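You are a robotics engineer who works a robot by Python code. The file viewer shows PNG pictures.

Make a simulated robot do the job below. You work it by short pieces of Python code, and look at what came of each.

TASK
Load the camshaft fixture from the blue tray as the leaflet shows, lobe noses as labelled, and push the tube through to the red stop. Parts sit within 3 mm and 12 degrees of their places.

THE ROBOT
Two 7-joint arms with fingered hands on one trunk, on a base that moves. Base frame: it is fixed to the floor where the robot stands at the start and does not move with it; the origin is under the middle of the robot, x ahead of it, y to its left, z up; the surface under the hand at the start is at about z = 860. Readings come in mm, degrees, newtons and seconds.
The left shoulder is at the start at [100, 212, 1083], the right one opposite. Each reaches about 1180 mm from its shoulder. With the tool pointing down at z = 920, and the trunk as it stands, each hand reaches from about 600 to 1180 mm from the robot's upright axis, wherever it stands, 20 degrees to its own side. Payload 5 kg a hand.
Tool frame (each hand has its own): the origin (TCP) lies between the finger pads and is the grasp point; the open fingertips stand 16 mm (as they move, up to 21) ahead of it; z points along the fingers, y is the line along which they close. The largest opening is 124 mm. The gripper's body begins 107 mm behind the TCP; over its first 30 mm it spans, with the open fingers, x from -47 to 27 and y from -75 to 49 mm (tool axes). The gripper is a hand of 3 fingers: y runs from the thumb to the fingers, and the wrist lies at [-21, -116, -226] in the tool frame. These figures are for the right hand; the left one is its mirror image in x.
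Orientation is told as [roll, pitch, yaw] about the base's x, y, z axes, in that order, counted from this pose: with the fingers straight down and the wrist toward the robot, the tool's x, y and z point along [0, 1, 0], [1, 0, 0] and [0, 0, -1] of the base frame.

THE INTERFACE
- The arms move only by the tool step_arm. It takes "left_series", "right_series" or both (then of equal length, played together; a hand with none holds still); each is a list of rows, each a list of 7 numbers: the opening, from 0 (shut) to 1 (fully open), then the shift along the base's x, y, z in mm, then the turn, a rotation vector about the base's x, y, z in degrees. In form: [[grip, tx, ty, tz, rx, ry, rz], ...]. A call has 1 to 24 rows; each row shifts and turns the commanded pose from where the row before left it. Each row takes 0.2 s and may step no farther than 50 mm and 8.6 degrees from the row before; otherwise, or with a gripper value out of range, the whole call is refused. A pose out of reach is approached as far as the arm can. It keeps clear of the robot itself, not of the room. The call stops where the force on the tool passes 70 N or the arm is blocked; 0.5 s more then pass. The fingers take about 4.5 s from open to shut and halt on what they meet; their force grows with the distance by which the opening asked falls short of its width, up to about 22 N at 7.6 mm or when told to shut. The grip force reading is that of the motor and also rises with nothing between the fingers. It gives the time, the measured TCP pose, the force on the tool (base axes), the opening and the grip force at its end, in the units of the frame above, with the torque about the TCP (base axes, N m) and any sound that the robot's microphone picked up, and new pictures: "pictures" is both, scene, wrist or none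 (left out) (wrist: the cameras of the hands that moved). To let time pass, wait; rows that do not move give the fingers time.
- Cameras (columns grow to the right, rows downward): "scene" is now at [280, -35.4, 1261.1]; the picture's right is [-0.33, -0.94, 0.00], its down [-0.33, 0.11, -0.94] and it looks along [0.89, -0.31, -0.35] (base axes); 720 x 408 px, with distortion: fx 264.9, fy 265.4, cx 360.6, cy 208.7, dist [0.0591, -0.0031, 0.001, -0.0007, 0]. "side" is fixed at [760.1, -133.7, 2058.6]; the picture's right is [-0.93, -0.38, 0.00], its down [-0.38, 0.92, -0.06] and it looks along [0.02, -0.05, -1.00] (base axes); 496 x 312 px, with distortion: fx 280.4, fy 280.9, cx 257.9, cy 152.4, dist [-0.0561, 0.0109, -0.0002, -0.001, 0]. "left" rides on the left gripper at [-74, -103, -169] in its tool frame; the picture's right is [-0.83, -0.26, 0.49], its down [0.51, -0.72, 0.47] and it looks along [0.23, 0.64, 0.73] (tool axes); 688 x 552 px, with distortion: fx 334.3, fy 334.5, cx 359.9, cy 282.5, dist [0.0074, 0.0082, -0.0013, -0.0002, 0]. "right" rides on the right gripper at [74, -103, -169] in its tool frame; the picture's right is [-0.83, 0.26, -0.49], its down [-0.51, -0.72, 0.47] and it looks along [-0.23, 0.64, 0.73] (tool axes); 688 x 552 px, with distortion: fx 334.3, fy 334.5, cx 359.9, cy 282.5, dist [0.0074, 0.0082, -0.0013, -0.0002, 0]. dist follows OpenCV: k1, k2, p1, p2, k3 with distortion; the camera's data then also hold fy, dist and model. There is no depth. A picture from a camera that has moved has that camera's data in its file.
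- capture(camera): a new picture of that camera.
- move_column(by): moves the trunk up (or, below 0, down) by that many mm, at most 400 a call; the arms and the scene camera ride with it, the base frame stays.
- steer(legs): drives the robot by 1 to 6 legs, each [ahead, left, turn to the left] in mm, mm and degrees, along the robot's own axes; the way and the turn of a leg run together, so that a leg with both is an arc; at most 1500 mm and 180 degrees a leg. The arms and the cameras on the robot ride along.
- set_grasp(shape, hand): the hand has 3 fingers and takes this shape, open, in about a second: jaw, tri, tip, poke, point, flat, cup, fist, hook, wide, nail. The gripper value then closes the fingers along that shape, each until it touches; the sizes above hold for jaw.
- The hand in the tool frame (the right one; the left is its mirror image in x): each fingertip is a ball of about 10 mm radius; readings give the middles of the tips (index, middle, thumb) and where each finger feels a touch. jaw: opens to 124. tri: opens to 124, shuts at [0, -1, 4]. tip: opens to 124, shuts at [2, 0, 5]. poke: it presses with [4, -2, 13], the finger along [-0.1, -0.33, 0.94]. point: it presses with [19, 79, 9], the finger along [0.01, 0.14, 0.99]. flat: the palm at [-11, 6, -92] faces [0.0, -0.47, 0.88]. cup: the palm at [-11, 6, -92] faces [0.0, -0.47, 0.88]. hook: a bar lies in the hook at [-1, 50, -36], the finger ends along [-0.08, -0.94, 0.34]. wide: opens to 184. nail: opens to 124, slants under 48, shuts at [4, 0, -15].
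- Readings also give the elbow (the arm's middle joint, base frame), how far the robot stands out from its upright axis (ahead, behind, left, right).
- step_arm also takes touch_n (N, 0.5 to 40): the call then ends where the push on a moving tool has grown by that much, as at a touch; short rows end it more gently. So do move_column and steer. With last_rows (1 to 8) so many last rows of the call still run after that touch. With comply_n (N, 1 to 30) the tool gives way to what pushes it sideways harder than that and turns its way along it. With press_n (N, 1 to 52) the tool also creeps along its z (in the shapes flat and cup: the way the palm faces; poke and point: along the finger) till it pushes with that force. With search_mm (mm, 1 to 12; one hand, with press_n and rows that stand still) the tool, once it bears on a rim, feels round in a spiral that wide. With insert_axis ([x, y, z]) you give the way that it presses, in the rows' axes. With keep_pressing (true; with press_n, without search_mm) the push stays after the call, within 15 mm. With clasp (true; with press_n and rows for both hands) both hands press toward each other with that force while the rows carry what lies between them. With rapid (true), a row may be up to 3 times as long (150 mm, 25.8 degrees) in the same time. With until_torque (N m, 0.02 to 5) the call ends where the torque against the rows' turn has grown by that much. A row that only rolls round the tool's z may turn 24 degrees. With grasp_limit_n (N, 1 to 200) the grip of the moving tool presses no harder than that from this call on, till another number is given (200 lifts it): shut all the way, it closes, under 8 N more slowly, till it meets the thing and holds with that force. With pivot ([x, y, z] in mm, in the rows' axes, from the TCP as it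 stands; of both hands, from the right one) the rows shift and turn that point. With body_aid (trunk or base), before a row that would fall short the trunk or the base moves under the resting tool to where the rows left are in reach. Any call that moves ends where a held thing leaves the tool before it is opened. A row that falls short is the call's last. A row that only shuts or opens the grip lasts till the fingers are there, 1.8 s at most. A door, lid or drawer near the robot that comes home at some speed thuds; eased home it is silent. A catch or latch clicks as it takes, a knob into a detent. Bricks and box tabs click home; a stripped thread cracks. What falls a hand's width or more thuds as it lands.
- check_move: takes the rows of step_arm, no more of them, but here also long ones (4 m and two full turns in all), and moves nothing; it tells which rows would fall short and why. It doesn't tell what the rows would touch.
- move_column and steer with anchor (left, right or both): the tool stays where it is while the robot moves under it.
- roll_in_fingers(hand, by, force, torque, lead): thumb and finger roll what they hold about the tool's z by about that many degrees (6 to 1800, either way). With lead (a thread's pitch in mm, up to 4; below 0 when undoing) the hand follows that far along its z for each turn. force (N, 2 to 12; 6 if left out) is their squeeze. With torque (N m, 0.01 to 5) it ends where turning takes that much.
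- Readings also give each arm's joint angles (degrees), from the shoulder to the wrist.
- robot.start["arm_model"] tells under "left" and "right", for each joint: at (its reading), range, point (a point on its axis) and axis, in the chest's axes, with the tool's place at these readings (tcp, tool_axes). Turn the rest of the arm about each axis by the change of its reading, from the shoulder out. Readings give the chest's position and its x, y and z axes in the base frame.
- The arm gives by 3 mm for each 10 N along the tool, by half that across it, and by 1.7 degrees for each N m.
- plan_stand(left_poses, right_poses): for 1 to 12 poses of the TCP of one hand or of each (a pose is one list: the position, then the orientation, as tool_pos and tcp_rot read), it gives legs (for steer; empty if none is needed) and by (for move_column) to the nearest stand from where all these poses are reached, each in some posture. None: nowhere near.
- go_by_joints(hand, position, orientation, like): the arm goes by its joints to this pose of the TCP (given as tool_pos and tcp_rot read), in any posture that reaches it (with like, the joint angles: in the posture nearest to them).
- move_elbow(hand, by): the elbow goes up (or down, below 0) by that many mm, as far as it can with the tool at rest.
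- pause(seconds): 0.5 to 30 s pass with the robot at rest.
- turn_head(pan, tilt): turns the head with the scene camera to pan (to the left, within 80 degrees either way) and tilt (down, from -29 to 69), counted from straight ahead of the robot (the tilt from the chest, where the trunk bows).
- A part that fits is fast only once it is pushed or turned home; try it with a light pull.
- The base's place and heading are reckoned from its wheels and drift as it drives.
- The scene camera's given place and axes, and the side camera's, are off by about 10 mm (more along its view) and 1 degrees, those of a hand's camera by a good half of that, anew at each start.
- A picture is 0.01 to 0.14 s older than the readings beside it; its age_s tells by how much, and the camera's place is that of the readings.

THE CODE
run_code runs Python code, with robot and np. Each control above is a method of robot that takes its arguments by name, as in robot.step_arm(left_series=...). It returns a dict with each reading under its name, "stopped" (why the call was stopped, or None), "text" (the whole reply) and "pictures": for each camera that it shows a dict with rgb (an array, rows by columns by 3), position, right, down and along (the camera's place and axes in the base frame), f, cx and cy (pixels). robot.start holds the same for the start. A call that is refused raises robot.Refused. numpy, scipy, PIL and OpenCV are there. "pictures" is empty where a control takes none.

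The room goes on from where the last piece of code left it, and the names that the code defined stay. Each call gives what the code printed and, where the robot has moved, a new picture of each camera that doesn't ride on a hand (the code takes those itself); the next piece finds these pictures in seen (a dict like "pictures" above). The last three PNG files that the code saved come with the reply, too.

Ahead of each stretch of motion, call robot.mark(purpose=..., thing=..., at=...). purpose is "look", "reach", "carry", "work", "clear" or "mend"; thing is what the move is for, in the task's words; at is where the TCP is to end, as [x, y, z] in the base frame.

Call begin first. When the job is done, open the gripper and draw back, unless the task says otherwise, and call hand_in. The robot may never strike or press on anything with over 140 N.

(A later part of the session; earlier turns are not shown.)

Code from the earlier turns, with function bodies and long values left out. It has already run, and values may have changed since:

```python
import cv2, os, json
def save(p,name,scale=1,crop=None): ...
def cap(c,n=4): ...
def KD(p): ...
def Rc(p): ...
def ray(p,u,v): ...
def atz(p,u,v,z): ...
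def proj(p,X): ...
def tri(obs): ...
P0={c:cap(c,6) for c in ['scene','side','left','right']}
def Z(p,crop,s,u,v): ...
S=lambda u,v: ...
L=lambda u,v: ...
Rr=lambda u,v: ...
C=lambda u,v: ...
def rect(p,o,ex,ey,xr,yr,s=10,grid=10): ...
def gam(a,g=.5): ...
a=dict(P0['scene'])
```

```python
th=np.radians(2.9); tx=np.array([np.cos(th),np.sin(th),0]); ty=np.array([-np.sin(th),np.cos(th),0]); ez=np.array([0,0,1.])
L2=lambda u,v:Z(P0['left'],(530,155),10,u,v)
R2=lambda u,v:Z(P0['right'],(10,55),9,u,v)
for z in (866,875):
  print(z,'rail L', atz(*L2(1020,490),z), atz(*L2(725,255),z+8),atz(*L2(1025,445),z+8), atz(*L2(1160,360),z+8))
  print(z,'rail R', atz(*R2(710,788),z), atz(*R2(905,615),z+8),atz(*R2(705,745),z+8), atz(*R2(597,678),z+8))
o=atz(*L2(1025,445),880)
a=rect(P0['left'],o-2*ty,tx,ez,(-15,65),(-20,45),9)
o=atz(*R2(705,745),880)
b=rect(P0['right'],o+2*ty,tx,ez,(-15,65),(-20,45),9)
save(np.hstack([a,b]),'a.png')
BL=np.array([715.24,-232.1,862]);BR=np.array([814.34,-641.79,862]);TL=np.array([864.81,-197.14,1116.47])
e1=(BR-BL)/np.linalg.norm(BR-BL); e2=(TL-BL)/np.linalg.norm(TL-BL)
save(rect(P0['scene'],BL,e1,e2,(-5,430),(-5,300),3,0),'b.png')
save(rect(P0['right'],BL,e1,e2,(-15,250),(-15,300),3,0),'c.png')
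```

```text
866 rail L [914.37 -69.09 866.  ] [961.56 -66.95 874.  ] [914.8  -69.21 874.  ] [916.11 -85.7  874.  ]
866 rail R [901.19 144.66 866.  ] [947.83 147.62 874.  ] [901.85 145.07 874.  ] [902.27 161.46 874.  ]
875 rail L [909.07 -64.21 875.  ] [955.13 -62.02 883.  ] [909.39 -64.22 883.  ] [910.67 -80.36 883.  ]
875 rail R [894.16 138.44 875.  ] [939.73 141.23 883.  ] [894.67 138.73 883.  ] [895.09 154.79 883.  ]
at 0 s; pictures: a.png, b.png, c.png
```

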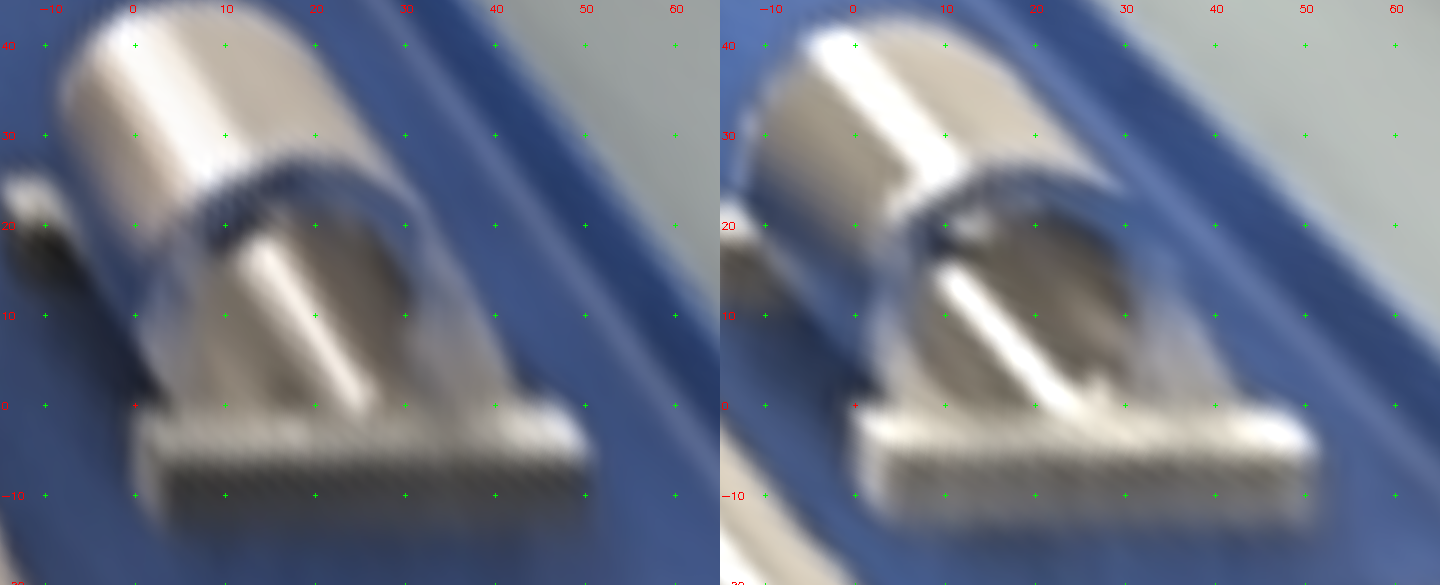

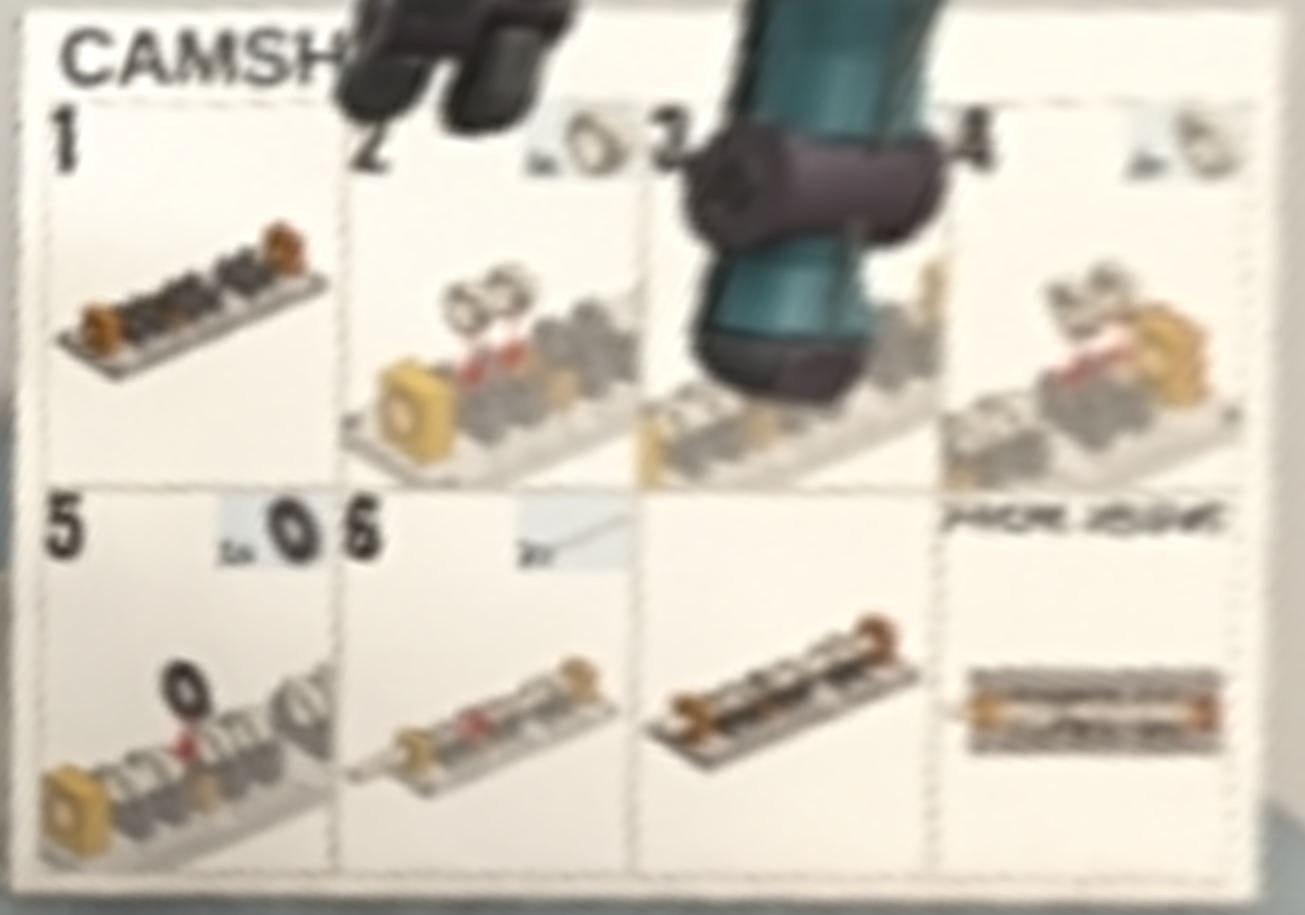

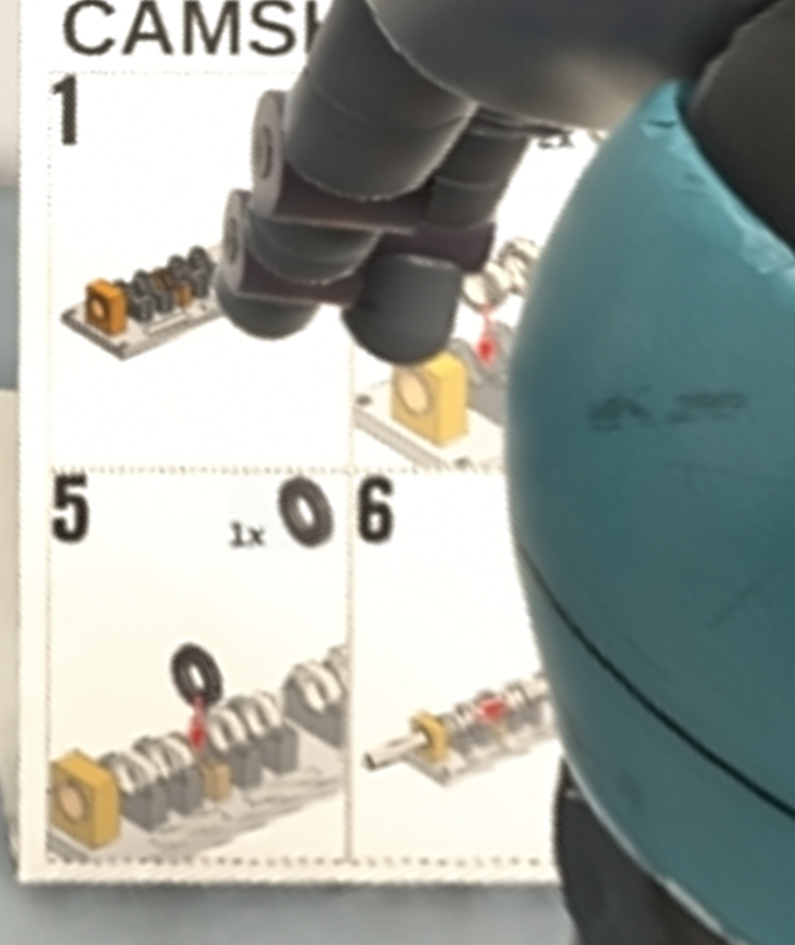

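```python
from scipy.spatial.transform import Rotation as Ro, Slerp
from scipy.optimize import least_squares
R0=np.array([[0,1,0],[1,0,0],[0,0,-1.]]).T
def RPY(r,p,y): return Ro.from_euler('xyz',[r,p,y],degrees=True).as_matrix()@R0
def toRPY(R): return Ro.from_matrix(R@R0.T).as_euler('xyz',degrees=True)
def rot(ax,deg): ax=np.array(ax,float); return Ro.from_rotvec(ax/np.linalg.norm(ax)*np.radians(deg)).as_matrix()
AM=robot.start['arm_model']
last=robot.start
def fk(q,hand='right',st=None):
    st=st or last
    m=AM[hand]; Rm=np.eye(3); t=np.zeros(3); pts=[]
    for i in range(7):
        a=np.array(m['axis'][i]); p=np.array(m['point'][i])
        pts.append(Rm@p+t)
        Ri=rot(a,q[i]-m['at'][i]); t=t+Rm@(p-Ri@p); Rm=Rm@Ri
    Cc=np.array(st['chest axes']).T; cp=np.array(st['chest position'])
    return Cc@(Rm@np.array(m['tcp'])+t)+cp, Cc@Rm@np.array(m['tool_axes']).T, [Cc@p+cp for p in pts]
print(fk(last['right_joint angles'])[:2])
def ik(pos,R,q0,hand='right',w=0.02):
    rg=np.array(AM[hand]['range']); q0=np.clip(np.array(q0,float),rg[:,0]+.5,rg[:,1]-.5)
    def f(q):
        p,Rq,_=fk(q,hand); return np.r_[p-pos,np.degrees(Ro.from_matrix(Rq@R.T).as_rotvec())*3,w*(q-q0)]
    s=least_squares(f,q0,bounds=(rg[:,0],rg[:,1]),max_nfev=60)
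    return s.x,np.linalg.norm(s.fun[:6])
R3=lambda u,v:Z(P0['right'],(250,400),5,u,v)
print(atz(*R3(266,308),870),atz(*R3(1250,678),870))
o=atz(*R3(266,308),870); d=atz(*R3(1250,678),870)-o; d/=np.linalg.norm(d); n=np.cross(ez,d)
print(d,n)
a=dict(P0['right']);a['rgb']=gam(a['rgb'],.5)
save(rect(a,o+[0,0,30],d,n,(-10,340),(-90,20),4),'a.png')
o=atz(*S(838,280),870)
save(rect(P0['side'],o+[0,0,28],d,n,(-340,10),(-110,20),4),'b.png')
save(a,'c.png',10,(320,480,450,552))
```

```text
(array([ 649.31, -243.26, 1153.07]), array([[-0.,  1., -0.],
       [ 1.,  0., -0.],
       [-0., -0., -1.]]))
[ 634.56 -322.21  870.  ] [ 651.93 -659.38  870.  ]
[ 0.05 -1.    0.  ] [ 1.    0.05 -0.  ]
at 0 s; pictures: a.png, b.png, c.png
```

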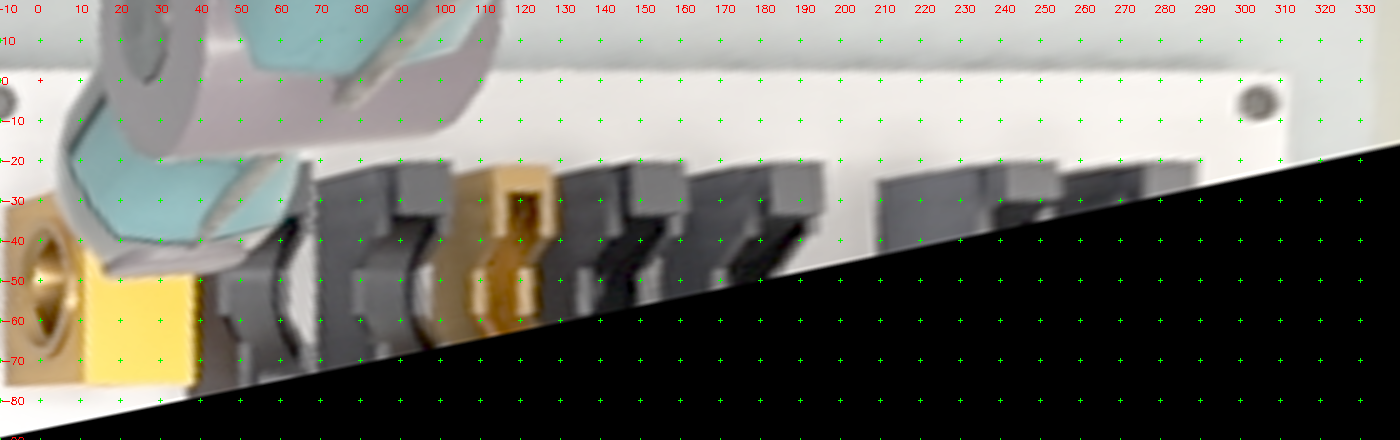

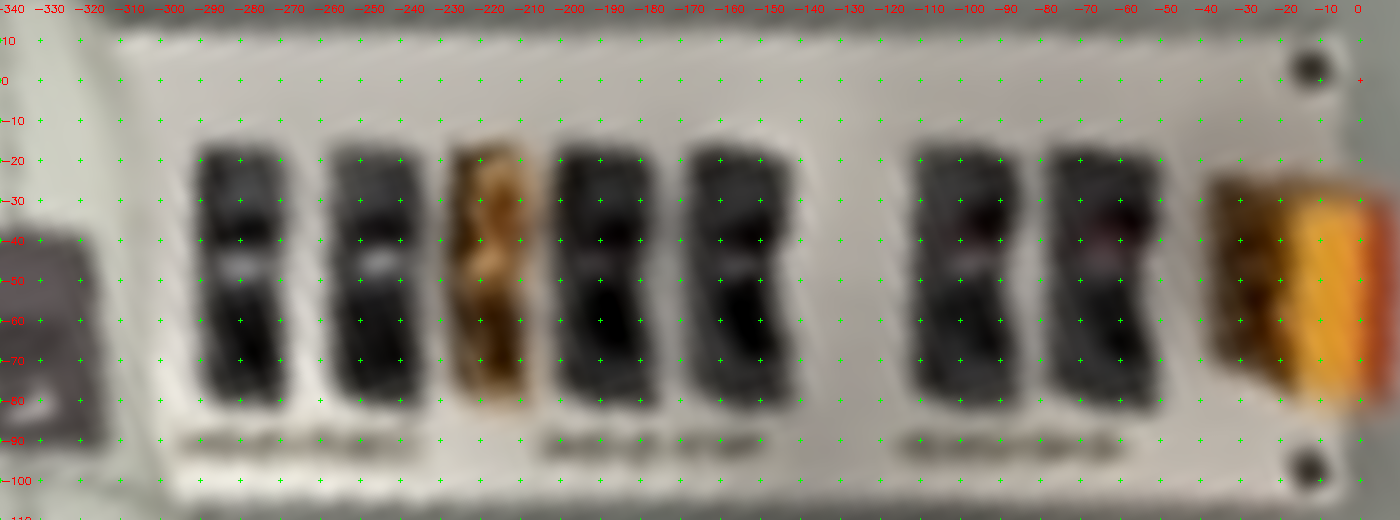

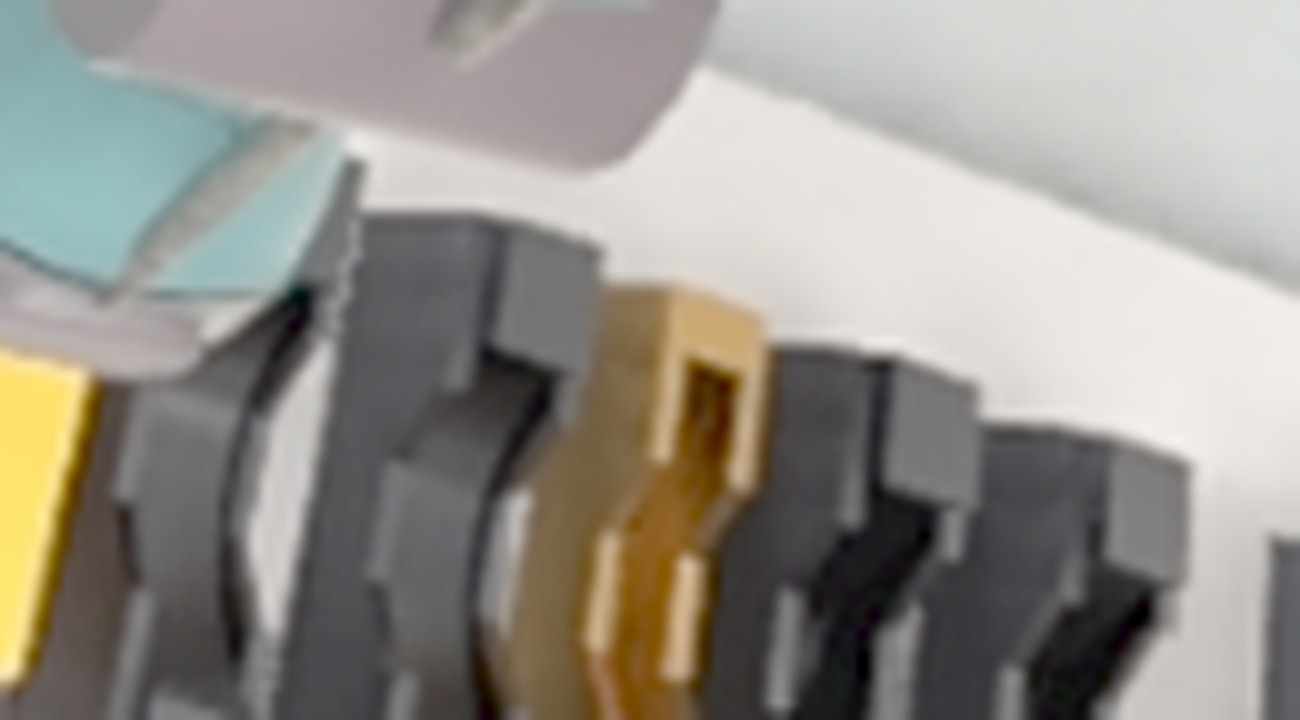

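```python
def pose(hand='right',st=None):
    st=st or last
    return np.array(st[hand+'_tool_pos'],float),RPY(*st[hand+'_tcp_rot'])
def longrows(wps,g=.3,hand='right'):
    p,R=pose(hand); rows=[]
    for q,Q in wps:
        rows.append([g,*(np.array(q)-p),*np.degrees(Ro.from_matrix(Q@R.T).as_rotvec())]); p=np.array(q,float);R=Q
    return [[float(x) for x in r] for r in rows]
def chk(wps,hand='right'):
    r=robot.check_move(**{hand+'_series':longrows(wps,hand=hand)}); print(r['text']); return r
def ikpath(wps,hand='right',n=6,q=None):
    p,R=pose(hand); q=np.array(last[hand+'_joint angles'] if q is None else q)
    for P_,Q in wps:
        rv=Ro.from_matrix(Q@R.T).as_rotvec(); em=0
        for s in np.linspace(0,1,n+1)[1:]:
            q,e=ik(p+(np.array(P_)-p)*s,Ro.from_rotvec(rv*s).as_matrix()@R,q,hand); em=max(em,e)
        p=np.array(P_,float);R=Q
        print(np.round(p),np.round(toRPY(Q)),'q',np.round(q),'err %.1f'%em,'elbow',np.round(fk(q,hand)[2][3]))
Y=np.array([0,1.,0])
def OR(yaw,tilt): return rot(ty,tilt)@RPY(0,0,yaw+2.9)   # tilt>0: nose(+x) goes down / wrist leans away
A=[((620,-560,1020),OR(90,0)),((930,-72,1000),OR(90,15)),((930,-72,890),OR(90,15)),((930,-72,1000),OR(90,15)),((700,-150,1020),OR(0,0)),((595,-385,1000),OR(-90,-15)),((595,-385,915),OR(-90,-15))]
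r=chk(A); ikpath(A)
B=[((930,-72,1000),OR(-90,15)),((930,-72,890),OR(-90,15)),((930,-72,1000),OR(-90,15)),((700,-150,1020),OR(0,0)),((595,-385,1000),OR(90,-15)),((595,-385,915),OR(90,-15)),((595,-385,1000),OR(90,-15)),((910,14,1000),OR(90,-30)),((910,14,890),OR(90,-30)),((910,14,1000),OR(90,-30)),((597,-480,1000),OR(90,30)),((597,-480,915),OR(90,30)),((603,-610,915),OR(90,-15)),((925,144,890),OR(90,15)),((910,207,920),OR(90,0))]
r=chk(B); ikpath(B)
print([k for k in r.keys()])
```

```text
right hand would fall short: row 1, 2, 3, 4, 5 (row 1: joint 7 at its end (1 is at the shoulder); short by 219.0 mm and 59.0 degrees; another posture of the arm reaches the last pose; with body_aid the robot looks for a place from which the rows are in reach)
right fingertips at the last pose, as now bent (base frame): [[608.0, -456.0, 914.0], [584.0, -458.0, 907.0], [592.0, -314.0, 914.0]]
[ 620. -560. 1020.] [ 0.  0. 93.] q [  74.   56.   14.   95.  -73.  115. -172.] err 222.4 elbow [ 288. -611.  898.]
[ 930.  -72. 1000.] [15. -0. 93.] q [ 132.   35.  -82.   84.  -90.   62. -172.] err 201.1 elbow [ 509. -459. 1127.]
[930. -72. 890.] [15. -0. 93.] q [ 161.   23. -147.   95.  -92.    2. -172.] err 163.1 elbow [ 483. -384. 1317.]
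[ 930.  -72. 1000.] [15. -0. 93.] q [ 132.   35.  -82.   84.  -90.   62. -172.] err 163.6 elbow [ 509. -459. 1127.]
[ 700. -150. 1020.] [0. 0. 3.] q [ 125.   51.  -67.  122. -113.   94. -117.] err 112.7 elbow [ 427. -562. 1094.]
[ 595. -385. 1000.] [ 15.   0. -87.] q [ 162.   69. -111.  133. -105.  115.  -34.] err 0.0 elbow [ 271. -646. 1193.]
[ 595. -385.  915.] [ 15.   0. -87.] q [ 156.   70. -116.  135. -113.  110.  -29.] err 0.0 elbow [ 279. -649. 1167.]
right hand would fall short: row 5, 6, 7, 8, 9, 10, 11, 12, 13, 14, 15 (row 5: joint 7 at its end (1 is at the shoulder); short by 140.0 mm and 49.0 degrees; another posture of the arm reaches the last pose; with body_aid the robot looks for a place from which the rows are in reach)
right fingertips at the last pose, as now bent (base frame): [[898.0, 277.0, 917.0], [922.0, 279.0, 916.0], [914.0, 134.0, 919.0]]
[ 930.  -72. 1000.] [-15.   0. -87.] q [ 144.   -6. -128.   28.  -78.  115.  -77.] err 0.0 elbow [ 557. -134. 1207.]
[930. -72. 890.] [-15.   0. -87.] q [ 139.   -4. -128.   35.  -78.  109.  -70.] err 0.0 elbow [ 569. -152. 1166.]
[ 930.  -72. 1000.] [-15.   0. -87.] q [ 144.   -6. -128.   28.  -78.  115.  -77.] err 0.0 elbow [ 557. -134. 1207.]
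[ 700. -150. 1020.] [0. 0. 3.] q [ 167.   50. -117.  122. -100.   67. -109.] err 0.0 elbow [ 361. -557. 1290.]
[ 595. -385. 1000.] [-15.   0.  93.] q [ 170.   83. -118.  139. -108.   65. -172.] err 164.7 elbow [ 174. -683. 1133.]
[ 595. -385.  915.] [-15.   0.  93.] q [ 170.   82. -133.  140. -122.   57. -172.] err 163.4 elbow [ 184. -681. 1131.]
[ 595. -385. 1000.] [-15.   0.  93.] q [ 170.   83. -118.  139. -108.   65. -172.] err 164.7 elbow [ 174. -683. 1133.]
[ 910.   14. 1000.] [-30.   0.  93.] q [ 168.   16. -147.   84. -164.  -26. -113.] err 138.6 elbow [ 468. -326. 1370.]
[910.  14. 890.] [-30.   0.  93.] q [ 160.   16. -147.   85. -164.  -19. -118.] err 12.9 elbow [ 503. -322. 1320.]
[ 910.   14. 1000.] [-30.   0.  93.] q [ 168.   16. -147.   84. -164.  -26. -113.] err 14.3 elbow [ 468. -326. 1370.]
[ 597. -480. 1000.] [30.  0. 93.] q [ 154.   57. -147.   63. -164. -115.  -77.] err 136.9 elbow [ 358. -603. 1185.]
[ 597. -480.  915.] [30.  0. 93.] q [ 144.   55. -147.   58. -164. -115.  -85.] err 139.6 elbow [ 384. -593. 1141.]
[ 603. -610.  915.] [-15.   0.  93.] q [ 144.   64. -147.   42. -164. -115. -128.] err 150.4 elbow [ 324. -634. 1122.]
[925. 144. 890.] [15. -0. 93.] q [ 135.   -8. -147.   21. -164.  -81.  -76.] err 144.5 elbow [ 570. -128. 1128.]
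[910. 207. 920.] [ 0.  0. 93.] q [ 148.   -8. -147.   44. -164.  -59.  -83.] err 26.0 elbow [ 548. -129. 1234.]
['stopped', 'text', 'right hand would fall short', 'right fingertips at the last pose, as now bent (base frame)', 'pictures']
at 0 s; pictures: scene, side
```

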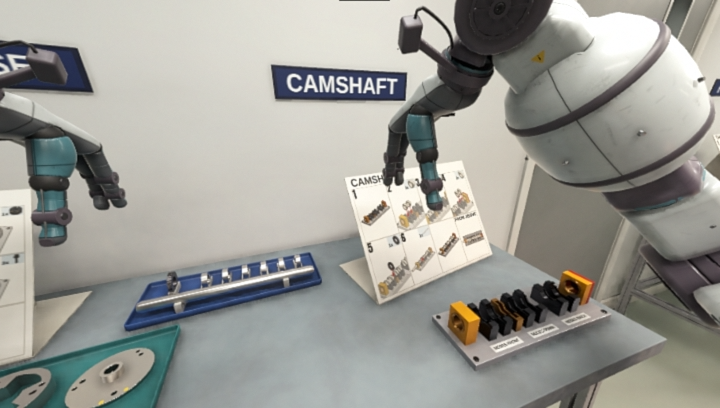

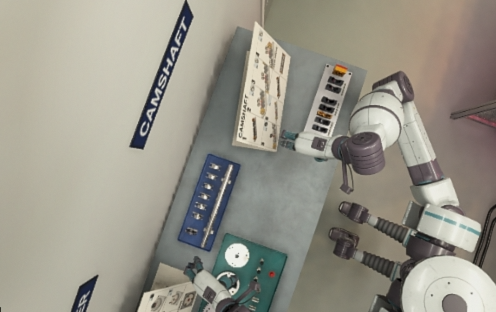

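```python
print('left leaflet top', tri([(P0['side'],160,263),(P0['scene'],30,189)]),'bottom',atz(P0['scene'],33,358,860))
print('wall foot',atz(P0['left'],*L(0,580)[1:],860),atz(P0['left'],*L(870,0)[1:],860),atz(*Rr(205,0),860),atz(*Rr(1200,622),860))
A=[((925,144,1000),OR(90,0)),((925,144,890),OR(90,0)),((925,144,1000),OR(90,0)),((700,-80,1020),OR(0,0)),((592,-385,1000),OR(-90,30)),((592,-385,915),OR(-90,30)),((592,-385,1000),OR(-90,30)),
((905,57,1000),OR(-90,-30)),((905,57,890),OR(-90,-30)),((905,57,1000),OR(-90,-30)),((597,-510,1000),OR(-90,30)),((597,-510,915),OR(-90,30)),((597,-510,1000),OR(-90,30)),
((935,-29,1000),OR(-90,10)),((935,-29,890),OR(-90,10)),((935,-29,1000),OR(-90,10)),((603,-605,1000),OR(-90,-20)),((603,-605,915),OR(-90,-20))]
r=chk(A,'left'); ikpath(A,'left')
save(P0['side'],'a.png',3)
```

```text
left leaflet top (array([ 930.85,  315.58, 1113.71]), [array([-0.1, 11.2]), array([33.3,  1.7])]) bottom [808.72 361.56 860.  ]
wall foot [1045.65  276.21  860.  ] [1065.17 -119.49  860.  ] [1045.29  308.79  860.  ] [1061.9  -136.49  860.  ]
Traceback (most recent call last):
  File "code8", line 7, in <module>
    r=chk(A,'left'); ikpath(A,'left')
  File "code7", line 11, in chk
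    r=robot.check_move(**{hand+'_series':longrows(wps,hand=hand)}); print(r['text']); return r
Refused: row 17 goes too far
at 0 s; pictures: scene, side
```

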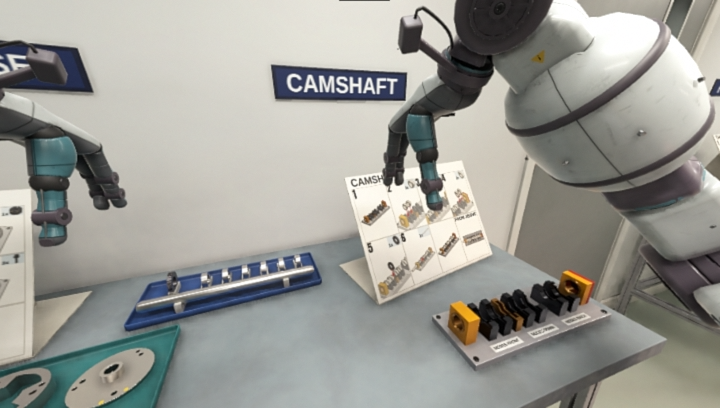

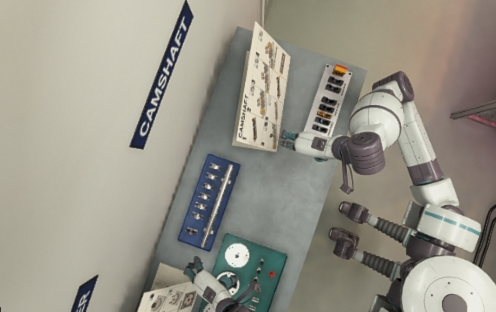

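```python
print('left leaflet top', tri([(P0['side'],143,292),(P0['scene'],30,189)]),atz(P0['scene'],30,189,1115))
r=chk(A[:7],'left'); r=chk(A[7:],'left'); ikpath(A,'left')
save(P0['side'],'a.png',3)
```

```text
left leaflet top (array([ 963.23,  383.41, 1115.67]), [array([ 0.2, -2.6]), array([-7.6, -0.8])]) [ 955.79  370.25 1115.  ]
left hand would fall short: row 5, 6, 7 (row 5: the arm would meet the other arm; short by 88.0 mm and 25.0 degrees; the last pose is in reach with the trunk moved by 100.0 mm; with body_aid the robot looks for a place from which the rows are in reach)
left fingertips at the last pose, as now bent (base frame): [[585.0, -457.0, 1001.0], [606.0, -456.0, 988.0], [586.0, -313.0, 999.0]]
left hand would fall short: row 4, 5, 6, 7, 10, 11 (row 4: the arm would meet the other arm; short by 232.0 mm and 21.0 degrees; no clear posture reaches the last pose from here; it does with the base 0.0 mm ahead and -100.0 to the left; it does with the tool turned by [-14.0, -1.0, -5.0] degrees about the base axes; with body_aid the robot looks for a place from which the rows are in reach)
left fingertips at the last pose, as now bent (base frame): [[598.0, -677.0, 909.0], [622.0, -675.0, 916.0], [599.0, -533.0, 914.0]]
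[ 925.  144. 1000.] [ 0.  0. 93.] q [ 143.   14. -105.   57.   81. -115.  128.] err 0.0 elbow [ 555.  293. 1212.]
[925. 144. 890.] [ 0.  0. 93.] q [ 137.   15. -106.   61.   79. -110.  133.] err 0.0 elbow [ 565.  303. 1158.]
[ 925.  144. 1000.] [ 0.  0. 93.] q [ 143.   14. -105.   57.   81. -115.  128.] err 0.0 elbow [ 555.  293. 1212.]
[ 700.  -80. 1020.] [0. 0. 3.] q [149.  24. -94. 111.  74. -87.  91.] err 0.0 elbow [ 519.  374. 1253.]
[ 592. -385. 1000.] [-30.   0. -87.] q [122.  -5. -71.  72. 112. -74.  -2.] err 0.0 elbow [ 573.  137. 1060.]
[ 592. -385.  915.] [-30.   0. -87.] q [116.  -4. -74.  74. 109. -70.  -4.] err 0.0 elbow [ 569.  145. 1011.]
[ 592. -385. 1000.] [-30.   0. -87.] q [122.  -5. -71.  72. 112. -74.  -2.] err 0.0 elbow [ 573.  137. 1060.]
[ 905.   57. 1000.] [ 30.   0. -87.] q [122.  36. -68.  87.  88. -63. -48.] err 0.0 elbow [ 507.  465. 1067.]
[905.  57. 890.] [ 30.   0. -87.] q [115.  37. -71.  89.  84. -55. -49.] err 0.0 elbow [ 496.  474. 1014.]
[ 905.   57. 1000.] [ 30.   0. -87.] q [122.  36. -68.  87.  88. -63. -48.] err 0.0 elbow [ 507.  465. 1067.]
[ 597. -510. 1000.] [-30.   0. -87.] q [124. -22. -69.  48. 110. -76.  -9.] err 0.0 elbow [ 529.   -2. 1083.]
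[ 597. -510.  915.] [-30.   0. -87.] q [118. -21. -73.  50. 108. -72. -11.] err 0.0 elbow [ 530.    6. 1034.]
[ 597. -510. 1000.] [-30.   0. -87.] q [124. -22. -69.  48. 110. -75.  -9.] err 0.0 elbow [ 529.   -2. 1083.]
[ 935.  -29. 1000.] [-10.   0. -87.] q [129.   5. -67.  30. 108. -94. -55.] err 0.0 elbow [ 578.  224. 1123.]
[935. -29. 890.] [-10.   0. -87.] q [121.   8. -68.  36. 106. -87. -57.] err 0.0 elbow [ 578.  246. 1057.]
[ 935.  -29. 1000.] [-10.   0. -87.] q [129.   5. -67.  30. 108. -94. -55.] err 0.0 elbow [ 578.  224. 1123.]
[ 603. -605. 1000.] [ 20.  -0. -87.] q [141. -23. -90.  68.  81. -47.   6.] err 26.1 elbow [ 511.   -8. 1196.]
[ 603. -605.  915.] [ 20.  -0. -87.] q [131. -23. -90.  69.  70. -48.   8.] err 25.9 elbow [ 525.   -8. 1119.]
at 0 s; pictures: scene, side, a.png
```

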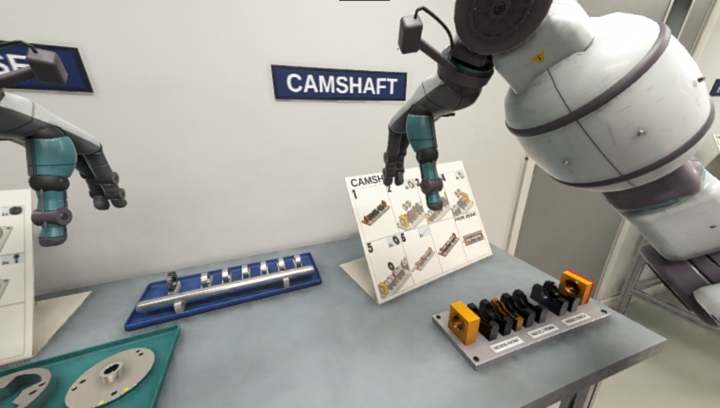

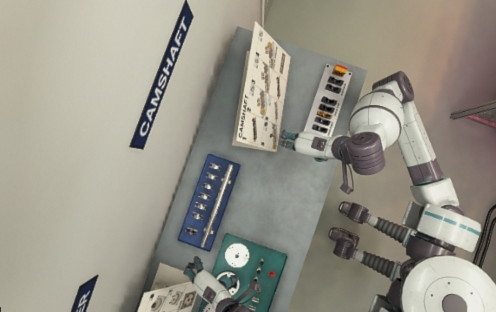

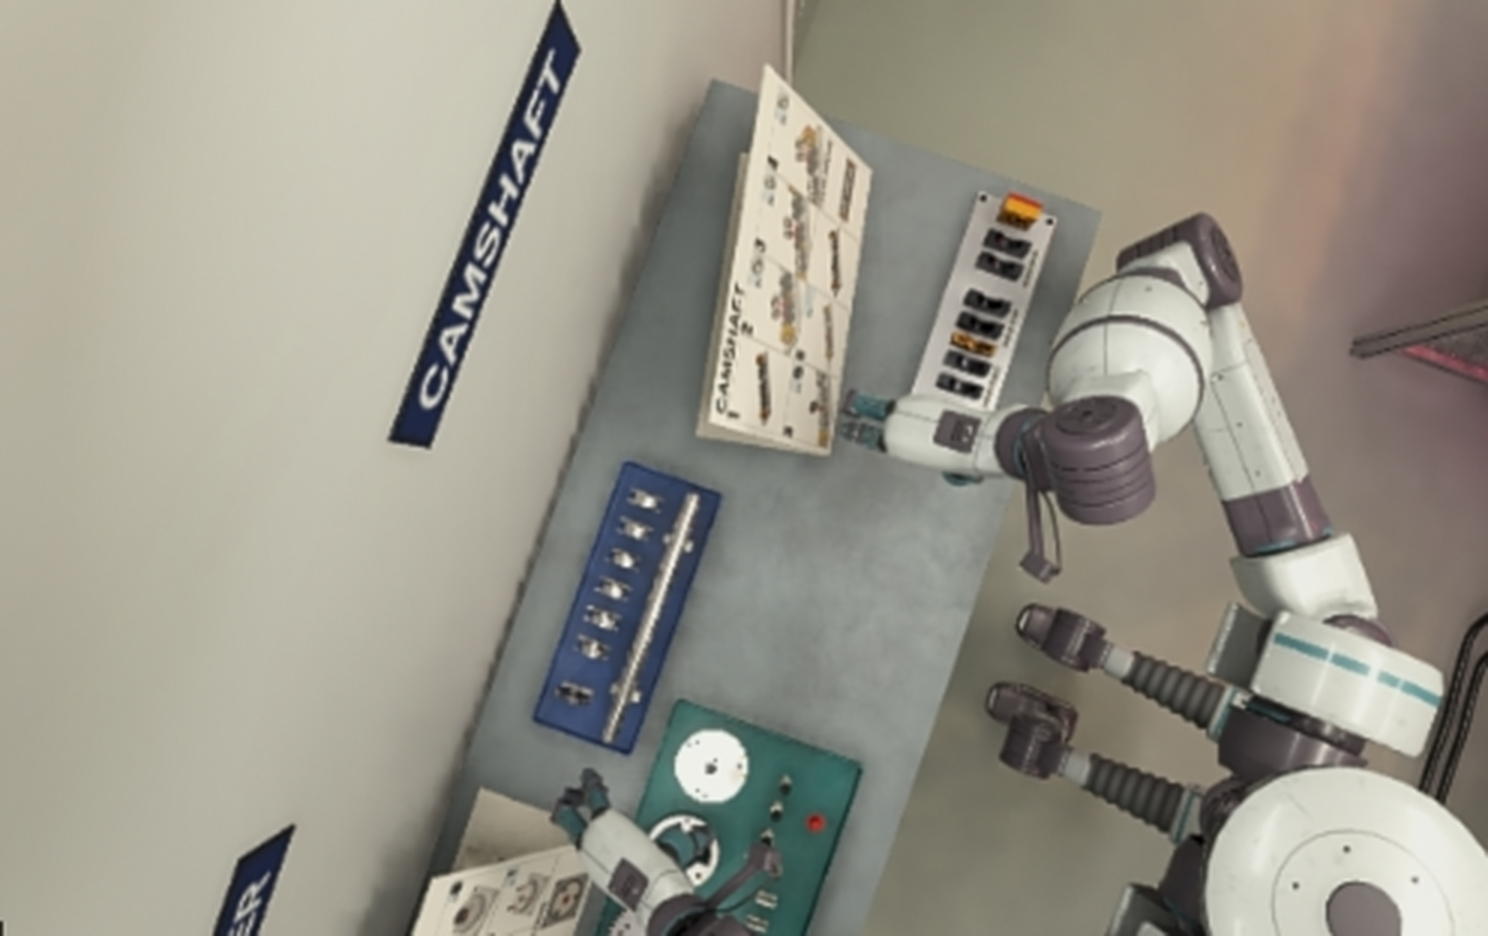

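```python
import copy
real=last
def turned(st,deg):
    s=dict(st); Rz=rot(ez,deg)
    s['chest axes']=(Rz@np.array(st['chest axes']).T).T; s['chest position']=Rz@np.array(st['chest position'])
    for h in('left','right'):
        s[h+'_tool_pos']=Rz@np.array(st[h+'_tool_pos']); s[h+'_tcp_rot']=np.array(st[h+'_tcp_rot'])+[0,0,deg]
    return s
last=turned(real,-20)
ikpath(A+[((905,207,1000),OR(0,0)),((905,207,905),OR(0,0)),((595,-450,1000),OR(0,0)),((595,-450,905),OR(0,0)),((860,70,900),OR(0,0)),((580,-150,905),OR(0,0))],'left')
CAMT={'right':(np.array([74,-103,-169.]),np.array([[-0.83,0.26,-0.49],[-0.51,-0.72,0.47],[-0.23,0.64,0.73]])),'left':None}
for h in('left','right'):
    p,R=pose(h,real); c=P0[h]
    U,_,Vt=np.linalg.svd(Rc(c)@R); CAMT[h]=(R.T@(c['position']-p),U@Vt)
print(CAMT)
def vcam(h,p,R):
    c={k:v for k,v in P0[h].items() if k!='rgb'}; t,M=CAMT[h]; c['position']=p+R@t; c['right'],c['down'],c['along']=M@R.T; return c
poly=np.array([(305,505),(315,460),(330,425),(375,390),(400,335),(420,310),(395,290),(368,270),(400,220),(445,195),(470,172),(520,175),(600,200),(688,205),(688,355),(555,365),(450,440),(395,465),(390,490),(345,515)],np.float32)
tg=np.array([[592+(-380-y)*.05,y,z] for y in(-320,-385,-450,-520,-570,-605,-650) for z in(880,950)])
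sph=np.array([[0,72,4,25],[0,-72,2,18],[0,60,-50,30],[0,-60,-60,28],[-10,0,-110,50],[-20,-60,-160,50],[-21,-116,-226,65],[74,-103,-169,25]])
obs=[[600,y,890,45] for y in(-560,-600,-645)]
for dz in(0,80):
    Rl=OR(-90,-28)
    for s in [[0,20,4,25],[10,35,-50,35],[10,0,-110,50],[20,-60,-160,50],[21,-116,-226,65],[-74,-103,-169,25]]:
        obs.append([*(np.array([603,-605,915+dz])+Rl@np.array(s[:3])),s[3]])
obs=np.array(obs)
def score(x,verbose=False):
    p=x[:3];R=RPY(*x[3:]); c=vcam('right',p,R); uv=proj(c,tg)
    pen=0
    for u,v in uv:
        pen+=max(0,20-u)+max(0,u-668)+max(0,20-v)+max(0,v-532)+max(0,8+cv2.pointPolygonTest(poly,(float(u),float(v)),True))
    W=p+sph[:,:3]@R.T
    cl=(np.linalg.norm(W[:,None]-obs[None,:,:3],axis=2)-sph[:,3,None]-obs[None,:,3]).min()
    pen+=3*max(0,60-cl)+3*max(0,920-(W[:,2]-sph[:,3]).min())
    d=np.linalg.norm(tg-c['position'],axis=1)
    if verbose: print(x.round(),'cam',c['position'].round(),'cl',cl.round(),'pen',round(pen),'d',d[[2,10]].round(),uv[[2,10]].round().tolist())
    return pen+d[2]+.3*np.abs(x[3:]).sum()+max(0,c['position'][0]-450)
from scipy.optimize import differential_evolution
for seed in range(3):
    s=differential_evolution(score,[(350,620),(-850,-500),(930,1150),(-60,60),(-50,50),(-60,40)],seed=seed,maxiter=50,popsize=12,polish=False)
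    score(s.x,True); ikpath([(s.x[:3],RPY(*s.x[3:]))],'right')
last=real
```

```text
[ 925.  144. 1000.] [ 0.  0. 93.] q [ 153.   43. -117.   76.   86. -115.  136.] err 0.0 elbow [ 589.  333. 1237.]
[925. 144. 890.] [ 0.  0. 93.] q [ 146.   44. -119.   79.   84. -108.  141.] err 0.0 elbow [ 601.  336. 1192.]
[ 925.  144. 1000.] [ 0.  0. 93.] q [ 153.   43. -117.   76.   86. -115.  136.] err 0.0 elbow [ 589.  333. 1237.]
[ 700.  -80. 1020.] [0. 0. 3.] q [ 160.   48. -108.  123.   76.  -88.   96.] err 0.0 elbow [ 556.  377. 1268.]
[ 592. -385. 1000.] [-30.   0. -87.] q [128.  24. -80.  89. 119. -63.   4.] err 0.0 elbow [ 646.  167. 1104.]
[ 592. -385.  915.] [-30.   0. -87.] q [123.  25. -83.  91. 116. -59.   1.] err 0.0 elbow [ 645.  173. 1060.]
[ 592. -385. 1000.] [-30.   0. -87.] q [128.  24. -80.  89. 119. -63.   4.] err 0.0 elbow [ 646.  167. 1104.]
[ 905.   57. 1000.] [ 30.   0. -87.] q [130.  67. -80.  99.  94. -57. -44.] err 0.0 elbow [ 518.  490. 1105.]
[905.  57. 890.] [ 30.   0. -87.] q [123.  68. -84. 101.  90. -47. -44.] err 0.0 elbow [ 511.  499. 1075.]
[ 905.   57. 1000.] [ 30.   0. -87.] q [130.  67. -80.  99.  94. -57. -44.] err 0.0 elbow [ 518.  490. 1105.]
[ 597. -510. 1000.] [-30.   0. -87.] q [128.   9. -80.  71. 118. -65.   1.] err 0.0 elbow [ 629.   38. 1105.]
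[ 597. -510.  915.] [-30.   0. -87.] q [123.  10. -82.  73. 115. -60.  -1.] err 0.0 elbow [ 630.   44. 1059.]
[ 597. -510. 1000.] [-30.   0. -87.] q [128.   9. -80.  71. 118. -65.   1.] err 0.0 elbow [ 629.   38. 1105.]
[ 935.  -29. 1000.] [-10.   0. -87.] q [129.  42. -75.  59. 117. -87. -44.] err 0.0 elbow [ 622.  313. 1110.]
[935. -29. 890.] [-10.   0. -87.] q [121.  44. -76.  62. 116. -79. -48.] err 0.0 elbow [ 618.  326. 1060.]
[ 935.  -29. 1000.] [-10.   0. -87.] q [129.  42. -75.  59. 117. -87. -44.] err 0.0 elbow [ 622.  313. 1110.]
[ 603. -605. 1000.] [ 20.  -0. -87.] q [138.  -3. -89.  76.  75. -61.  12.] err 0.0 elbow [ 582.  -52. 1186.]
[ 603. -605.  915.] [ 20.  -0. -87.] q [134.  -3. -93.  79.  69. -57.  16.] err 0.0 elbow [ 590.  -52. 1143.]
[ 905.  207. 1000.] [0. 0. 3.] q [140.  73. -89. 101.  68. -79.  52.] err 0.0 elbow [ 480.  525. 1126.]
[905. 207. 905.] [0. 0. 3.] q [134.  74. -93. 104.  63. -71.  56.] err 0.0 elbow [ 474.  533. 1103.]
[ 595. -450. 1000.] [0. 0. 3.] q [ 140.    2.  -88.   92.   69. -105.  108.] err 0.0 elbow [ 598.   -9. 1201.]
[ 595. -450.  905.] [0. 0. 3.] q [ 135.    3.  -93.   95.   64. -102.  112.] err 0.0 elbow [ 608.  -11. 1151.]
[860.  70. 900.] [0. 0. 3.] q [136.  64. -97. 111.  59. -78.  73.] err 0.0 elbow [ 531.  475. 1120.]
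[ 580. -150.  905.] [0. 0. 3.] q [ 137.   37.  -94.  134.   65. -104.  116.] err 0.0 elbow [ 628.  276. 1156.]
{'right': (array([  73.58, -103.77, -169.6 ]), array([[-0.83,  0.26, -0.49],
       [-0.51, -0.72,  0.47],
       [-0.23,  0.64,  0.73]])), 'left': (array([ -74.22, -104.93, -169.2 ]), array([[-0.83, -0.26,  0.49],
       [ 0.51, -0.72,  0.47],
       [ 0.23,  0.64,  0.73]]))}
[ 363. -596.  953.    7.   -6.  -15.] cam [ 261. -512. 1119.] cl 61.0 pen 0 d [428. 427.] [[136.0, 139.0], [341.0, 206.0]]
[ 363. -596.  953.] [  7.  -6. -15.] q [  94.  108.  -52.  134.  -94.   47. -148.] err 0.0 elbow [-223. -637. 1168.]
[ 363. -588.  944.    9.   -3.  -18.] cam [ 270. -510. 1118.] cl 60.0 pen 2 d [420. 421.] [[138.0, 141.0], [348.0, 195.0]]
[ 363. -588.  944.] [  9.  -3. -18.] q [  93.  107.  -52.  134.  -93.   49. -144.] err 0.0 elbow [-217. -641. 1166.]
[ 368. -592.  948.    9.   -2.  -17.] cam [ 275. -517. 1122.] cl 61.0 pen 0 d [420. 417.] [[137.0, 142.0], [348.0, 198.0]]
[ 368. -592.  948.] [  9.  -2. -17.] q [  93.  106.  -51.  132.  -91.   50. -147.] err 0.0 elbow [-210. -646. 1162.]
at 0 s; pictures: none, as the robot has not moved
```

```python
def show(r,h=('left',)):
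    print('t',r['clock'],'stopped',r['stopped'],'base',r.get('robot x, y, heading'))
    for a in h:
        print(a,r[a+'_tool_pos'],r[a+'_tcp_rot'],'F',r[a+'_wrist_force'],'T',r[a+'_ft_torque'],'open',r[a+'_opening'],'gf',r[a+'_grasp_force'],'tips',r[a+'_fingertips'],'q',r[a+'_joint angles'],'elbow',r[a+'_elbow'])
    ex={k:v for k,v in r.items() if k not in robot.start and k!='pictures'}
    if ex: print(ex)
robot.mark(purpose='reach',thing='lobes in the blue tray',at=[804,-42,1120])
last=robot.steer(legs=[[0,0,-20]])
show(last,('left','right'))
def snap(c,n=4):
    p=cap(c,n); p['st']={k:v for k,v in last.items() if k not in('pictures','text')}; p['name']=c; return p
P1={c:snap(c) for c in ['scene','side','left','right']}
save(P1['left'],'l.png',1.8);save(P1['right'],'r.png',1.8)
```

```text
t 1.6 stopped None base [0.6, 0.0, -20.3]
left [802.8, -44.9, 1120.0] [-0.1, 0.0, -20.3] F [-0.5, -0.5, 0.2] T [-0.01, 0.03, 0.01] open 123.5 gf 0.1 tips [[-8.8, 71.5, 4.0], [16.1, 70.8, 5.2], [-0.4, -72.1, 2.1]] q [110.9, 37.5, -31.6, 105.6, 53.8, -115.2, 38.5] elbow [624.0, 291.9, 1007.5]
right [525.3, -453.1, 1151.6] [0.0, 0.0, -20.4] F [-0.7, 0.9, -0.2] T [-0.01, 0.0, 0.01] open 123.7 gf 0.1 tips [[9.2, 71.3, 4.2], [-16.1, 71.1, 5.6], [0.1, -72.2, 1.8]] q [120.1, 51.0, -39.2, 119.4, -106.7, 114.3, -127.0] elbow [195.7, -678.5, 1072.7]
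at 2 s; pictures: scene, side, l.png, r.png
```

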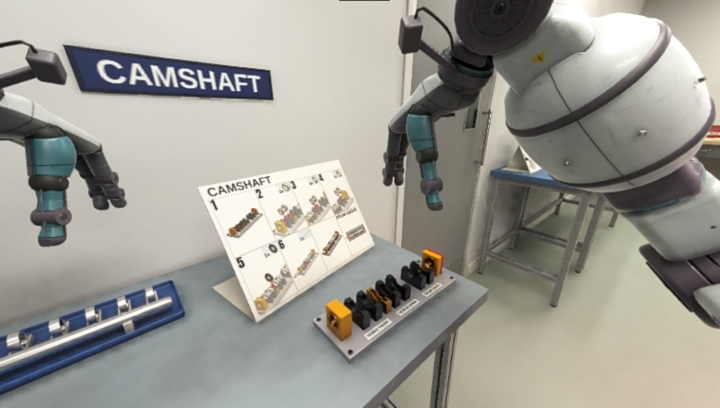

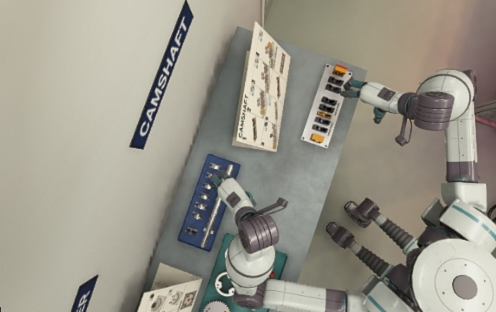

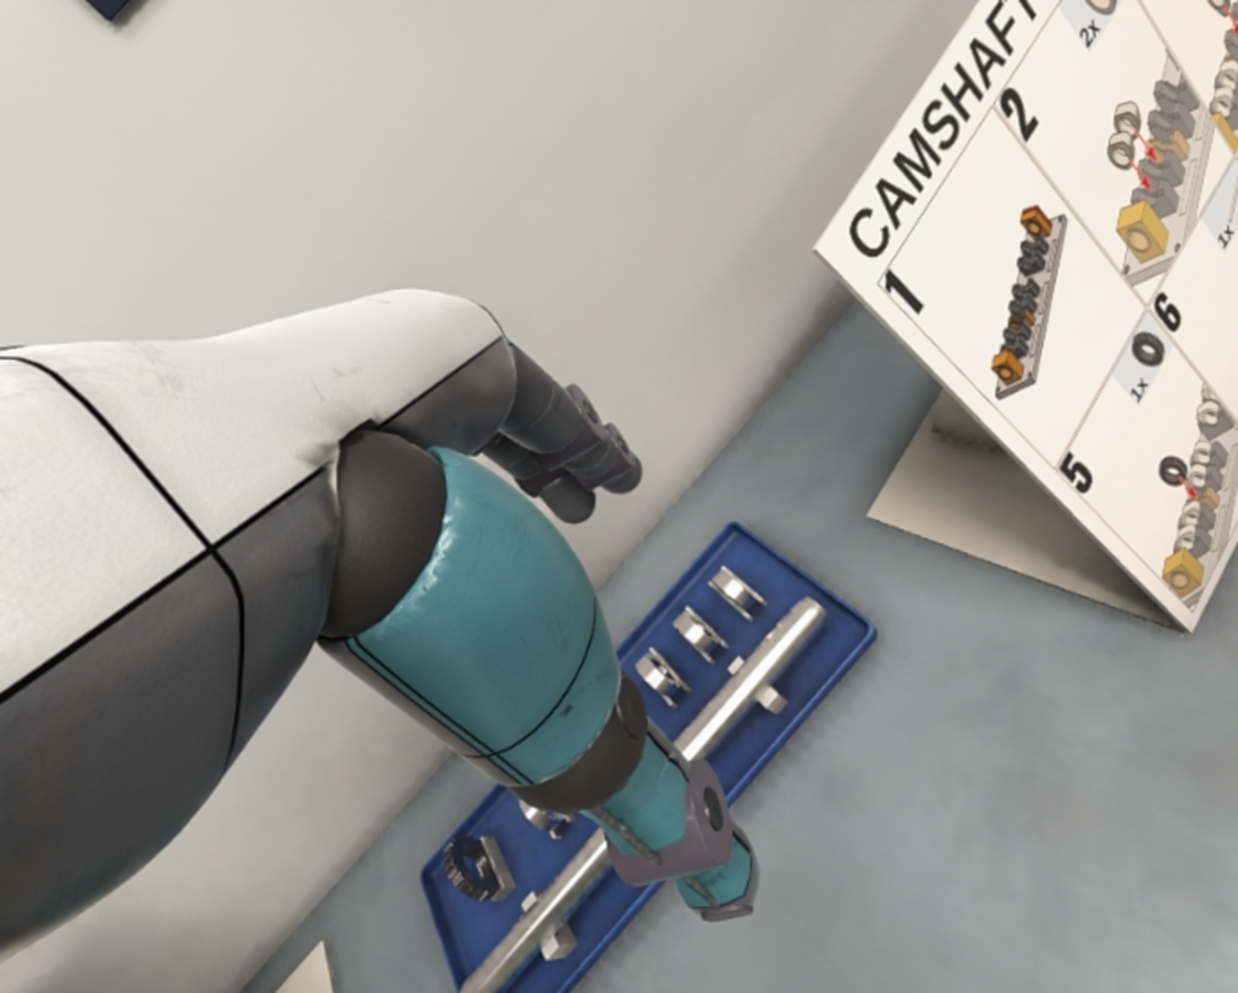

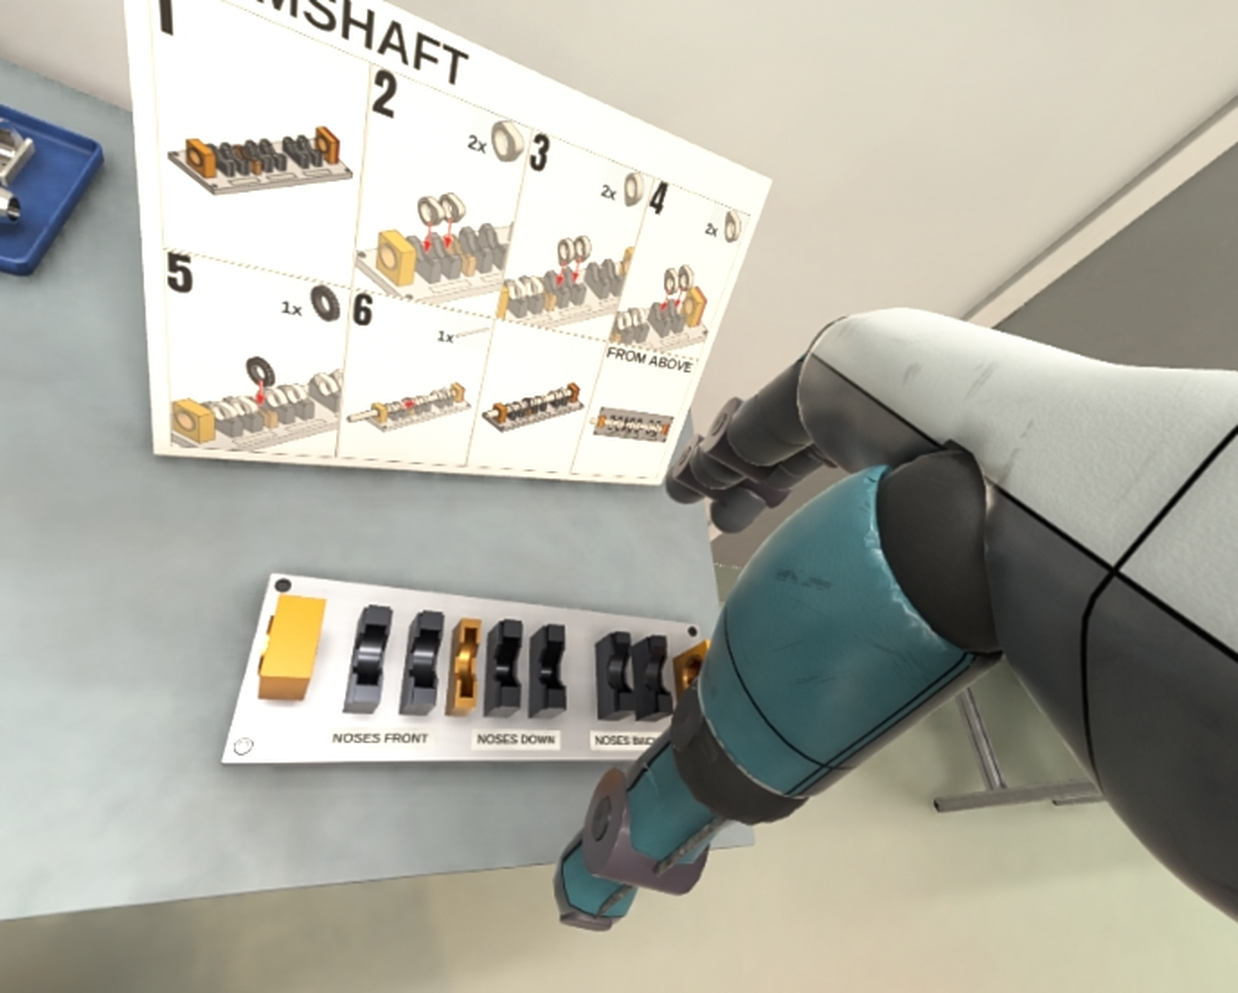

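```python
save(rect(P1['right'],BL,e1,e2,(-15,430),(-15,290),3.3,0),'a.png')
a=dict(P1['right']);a['rgb']=gam(a['rgb'],.6)
save(a,'b.png',9,(175,325,335,410))
save(P1['left'],'c.png',7,(590,0,688,170))
```

```text
at 2 s; pictures: a.png, b.png, c.png
```

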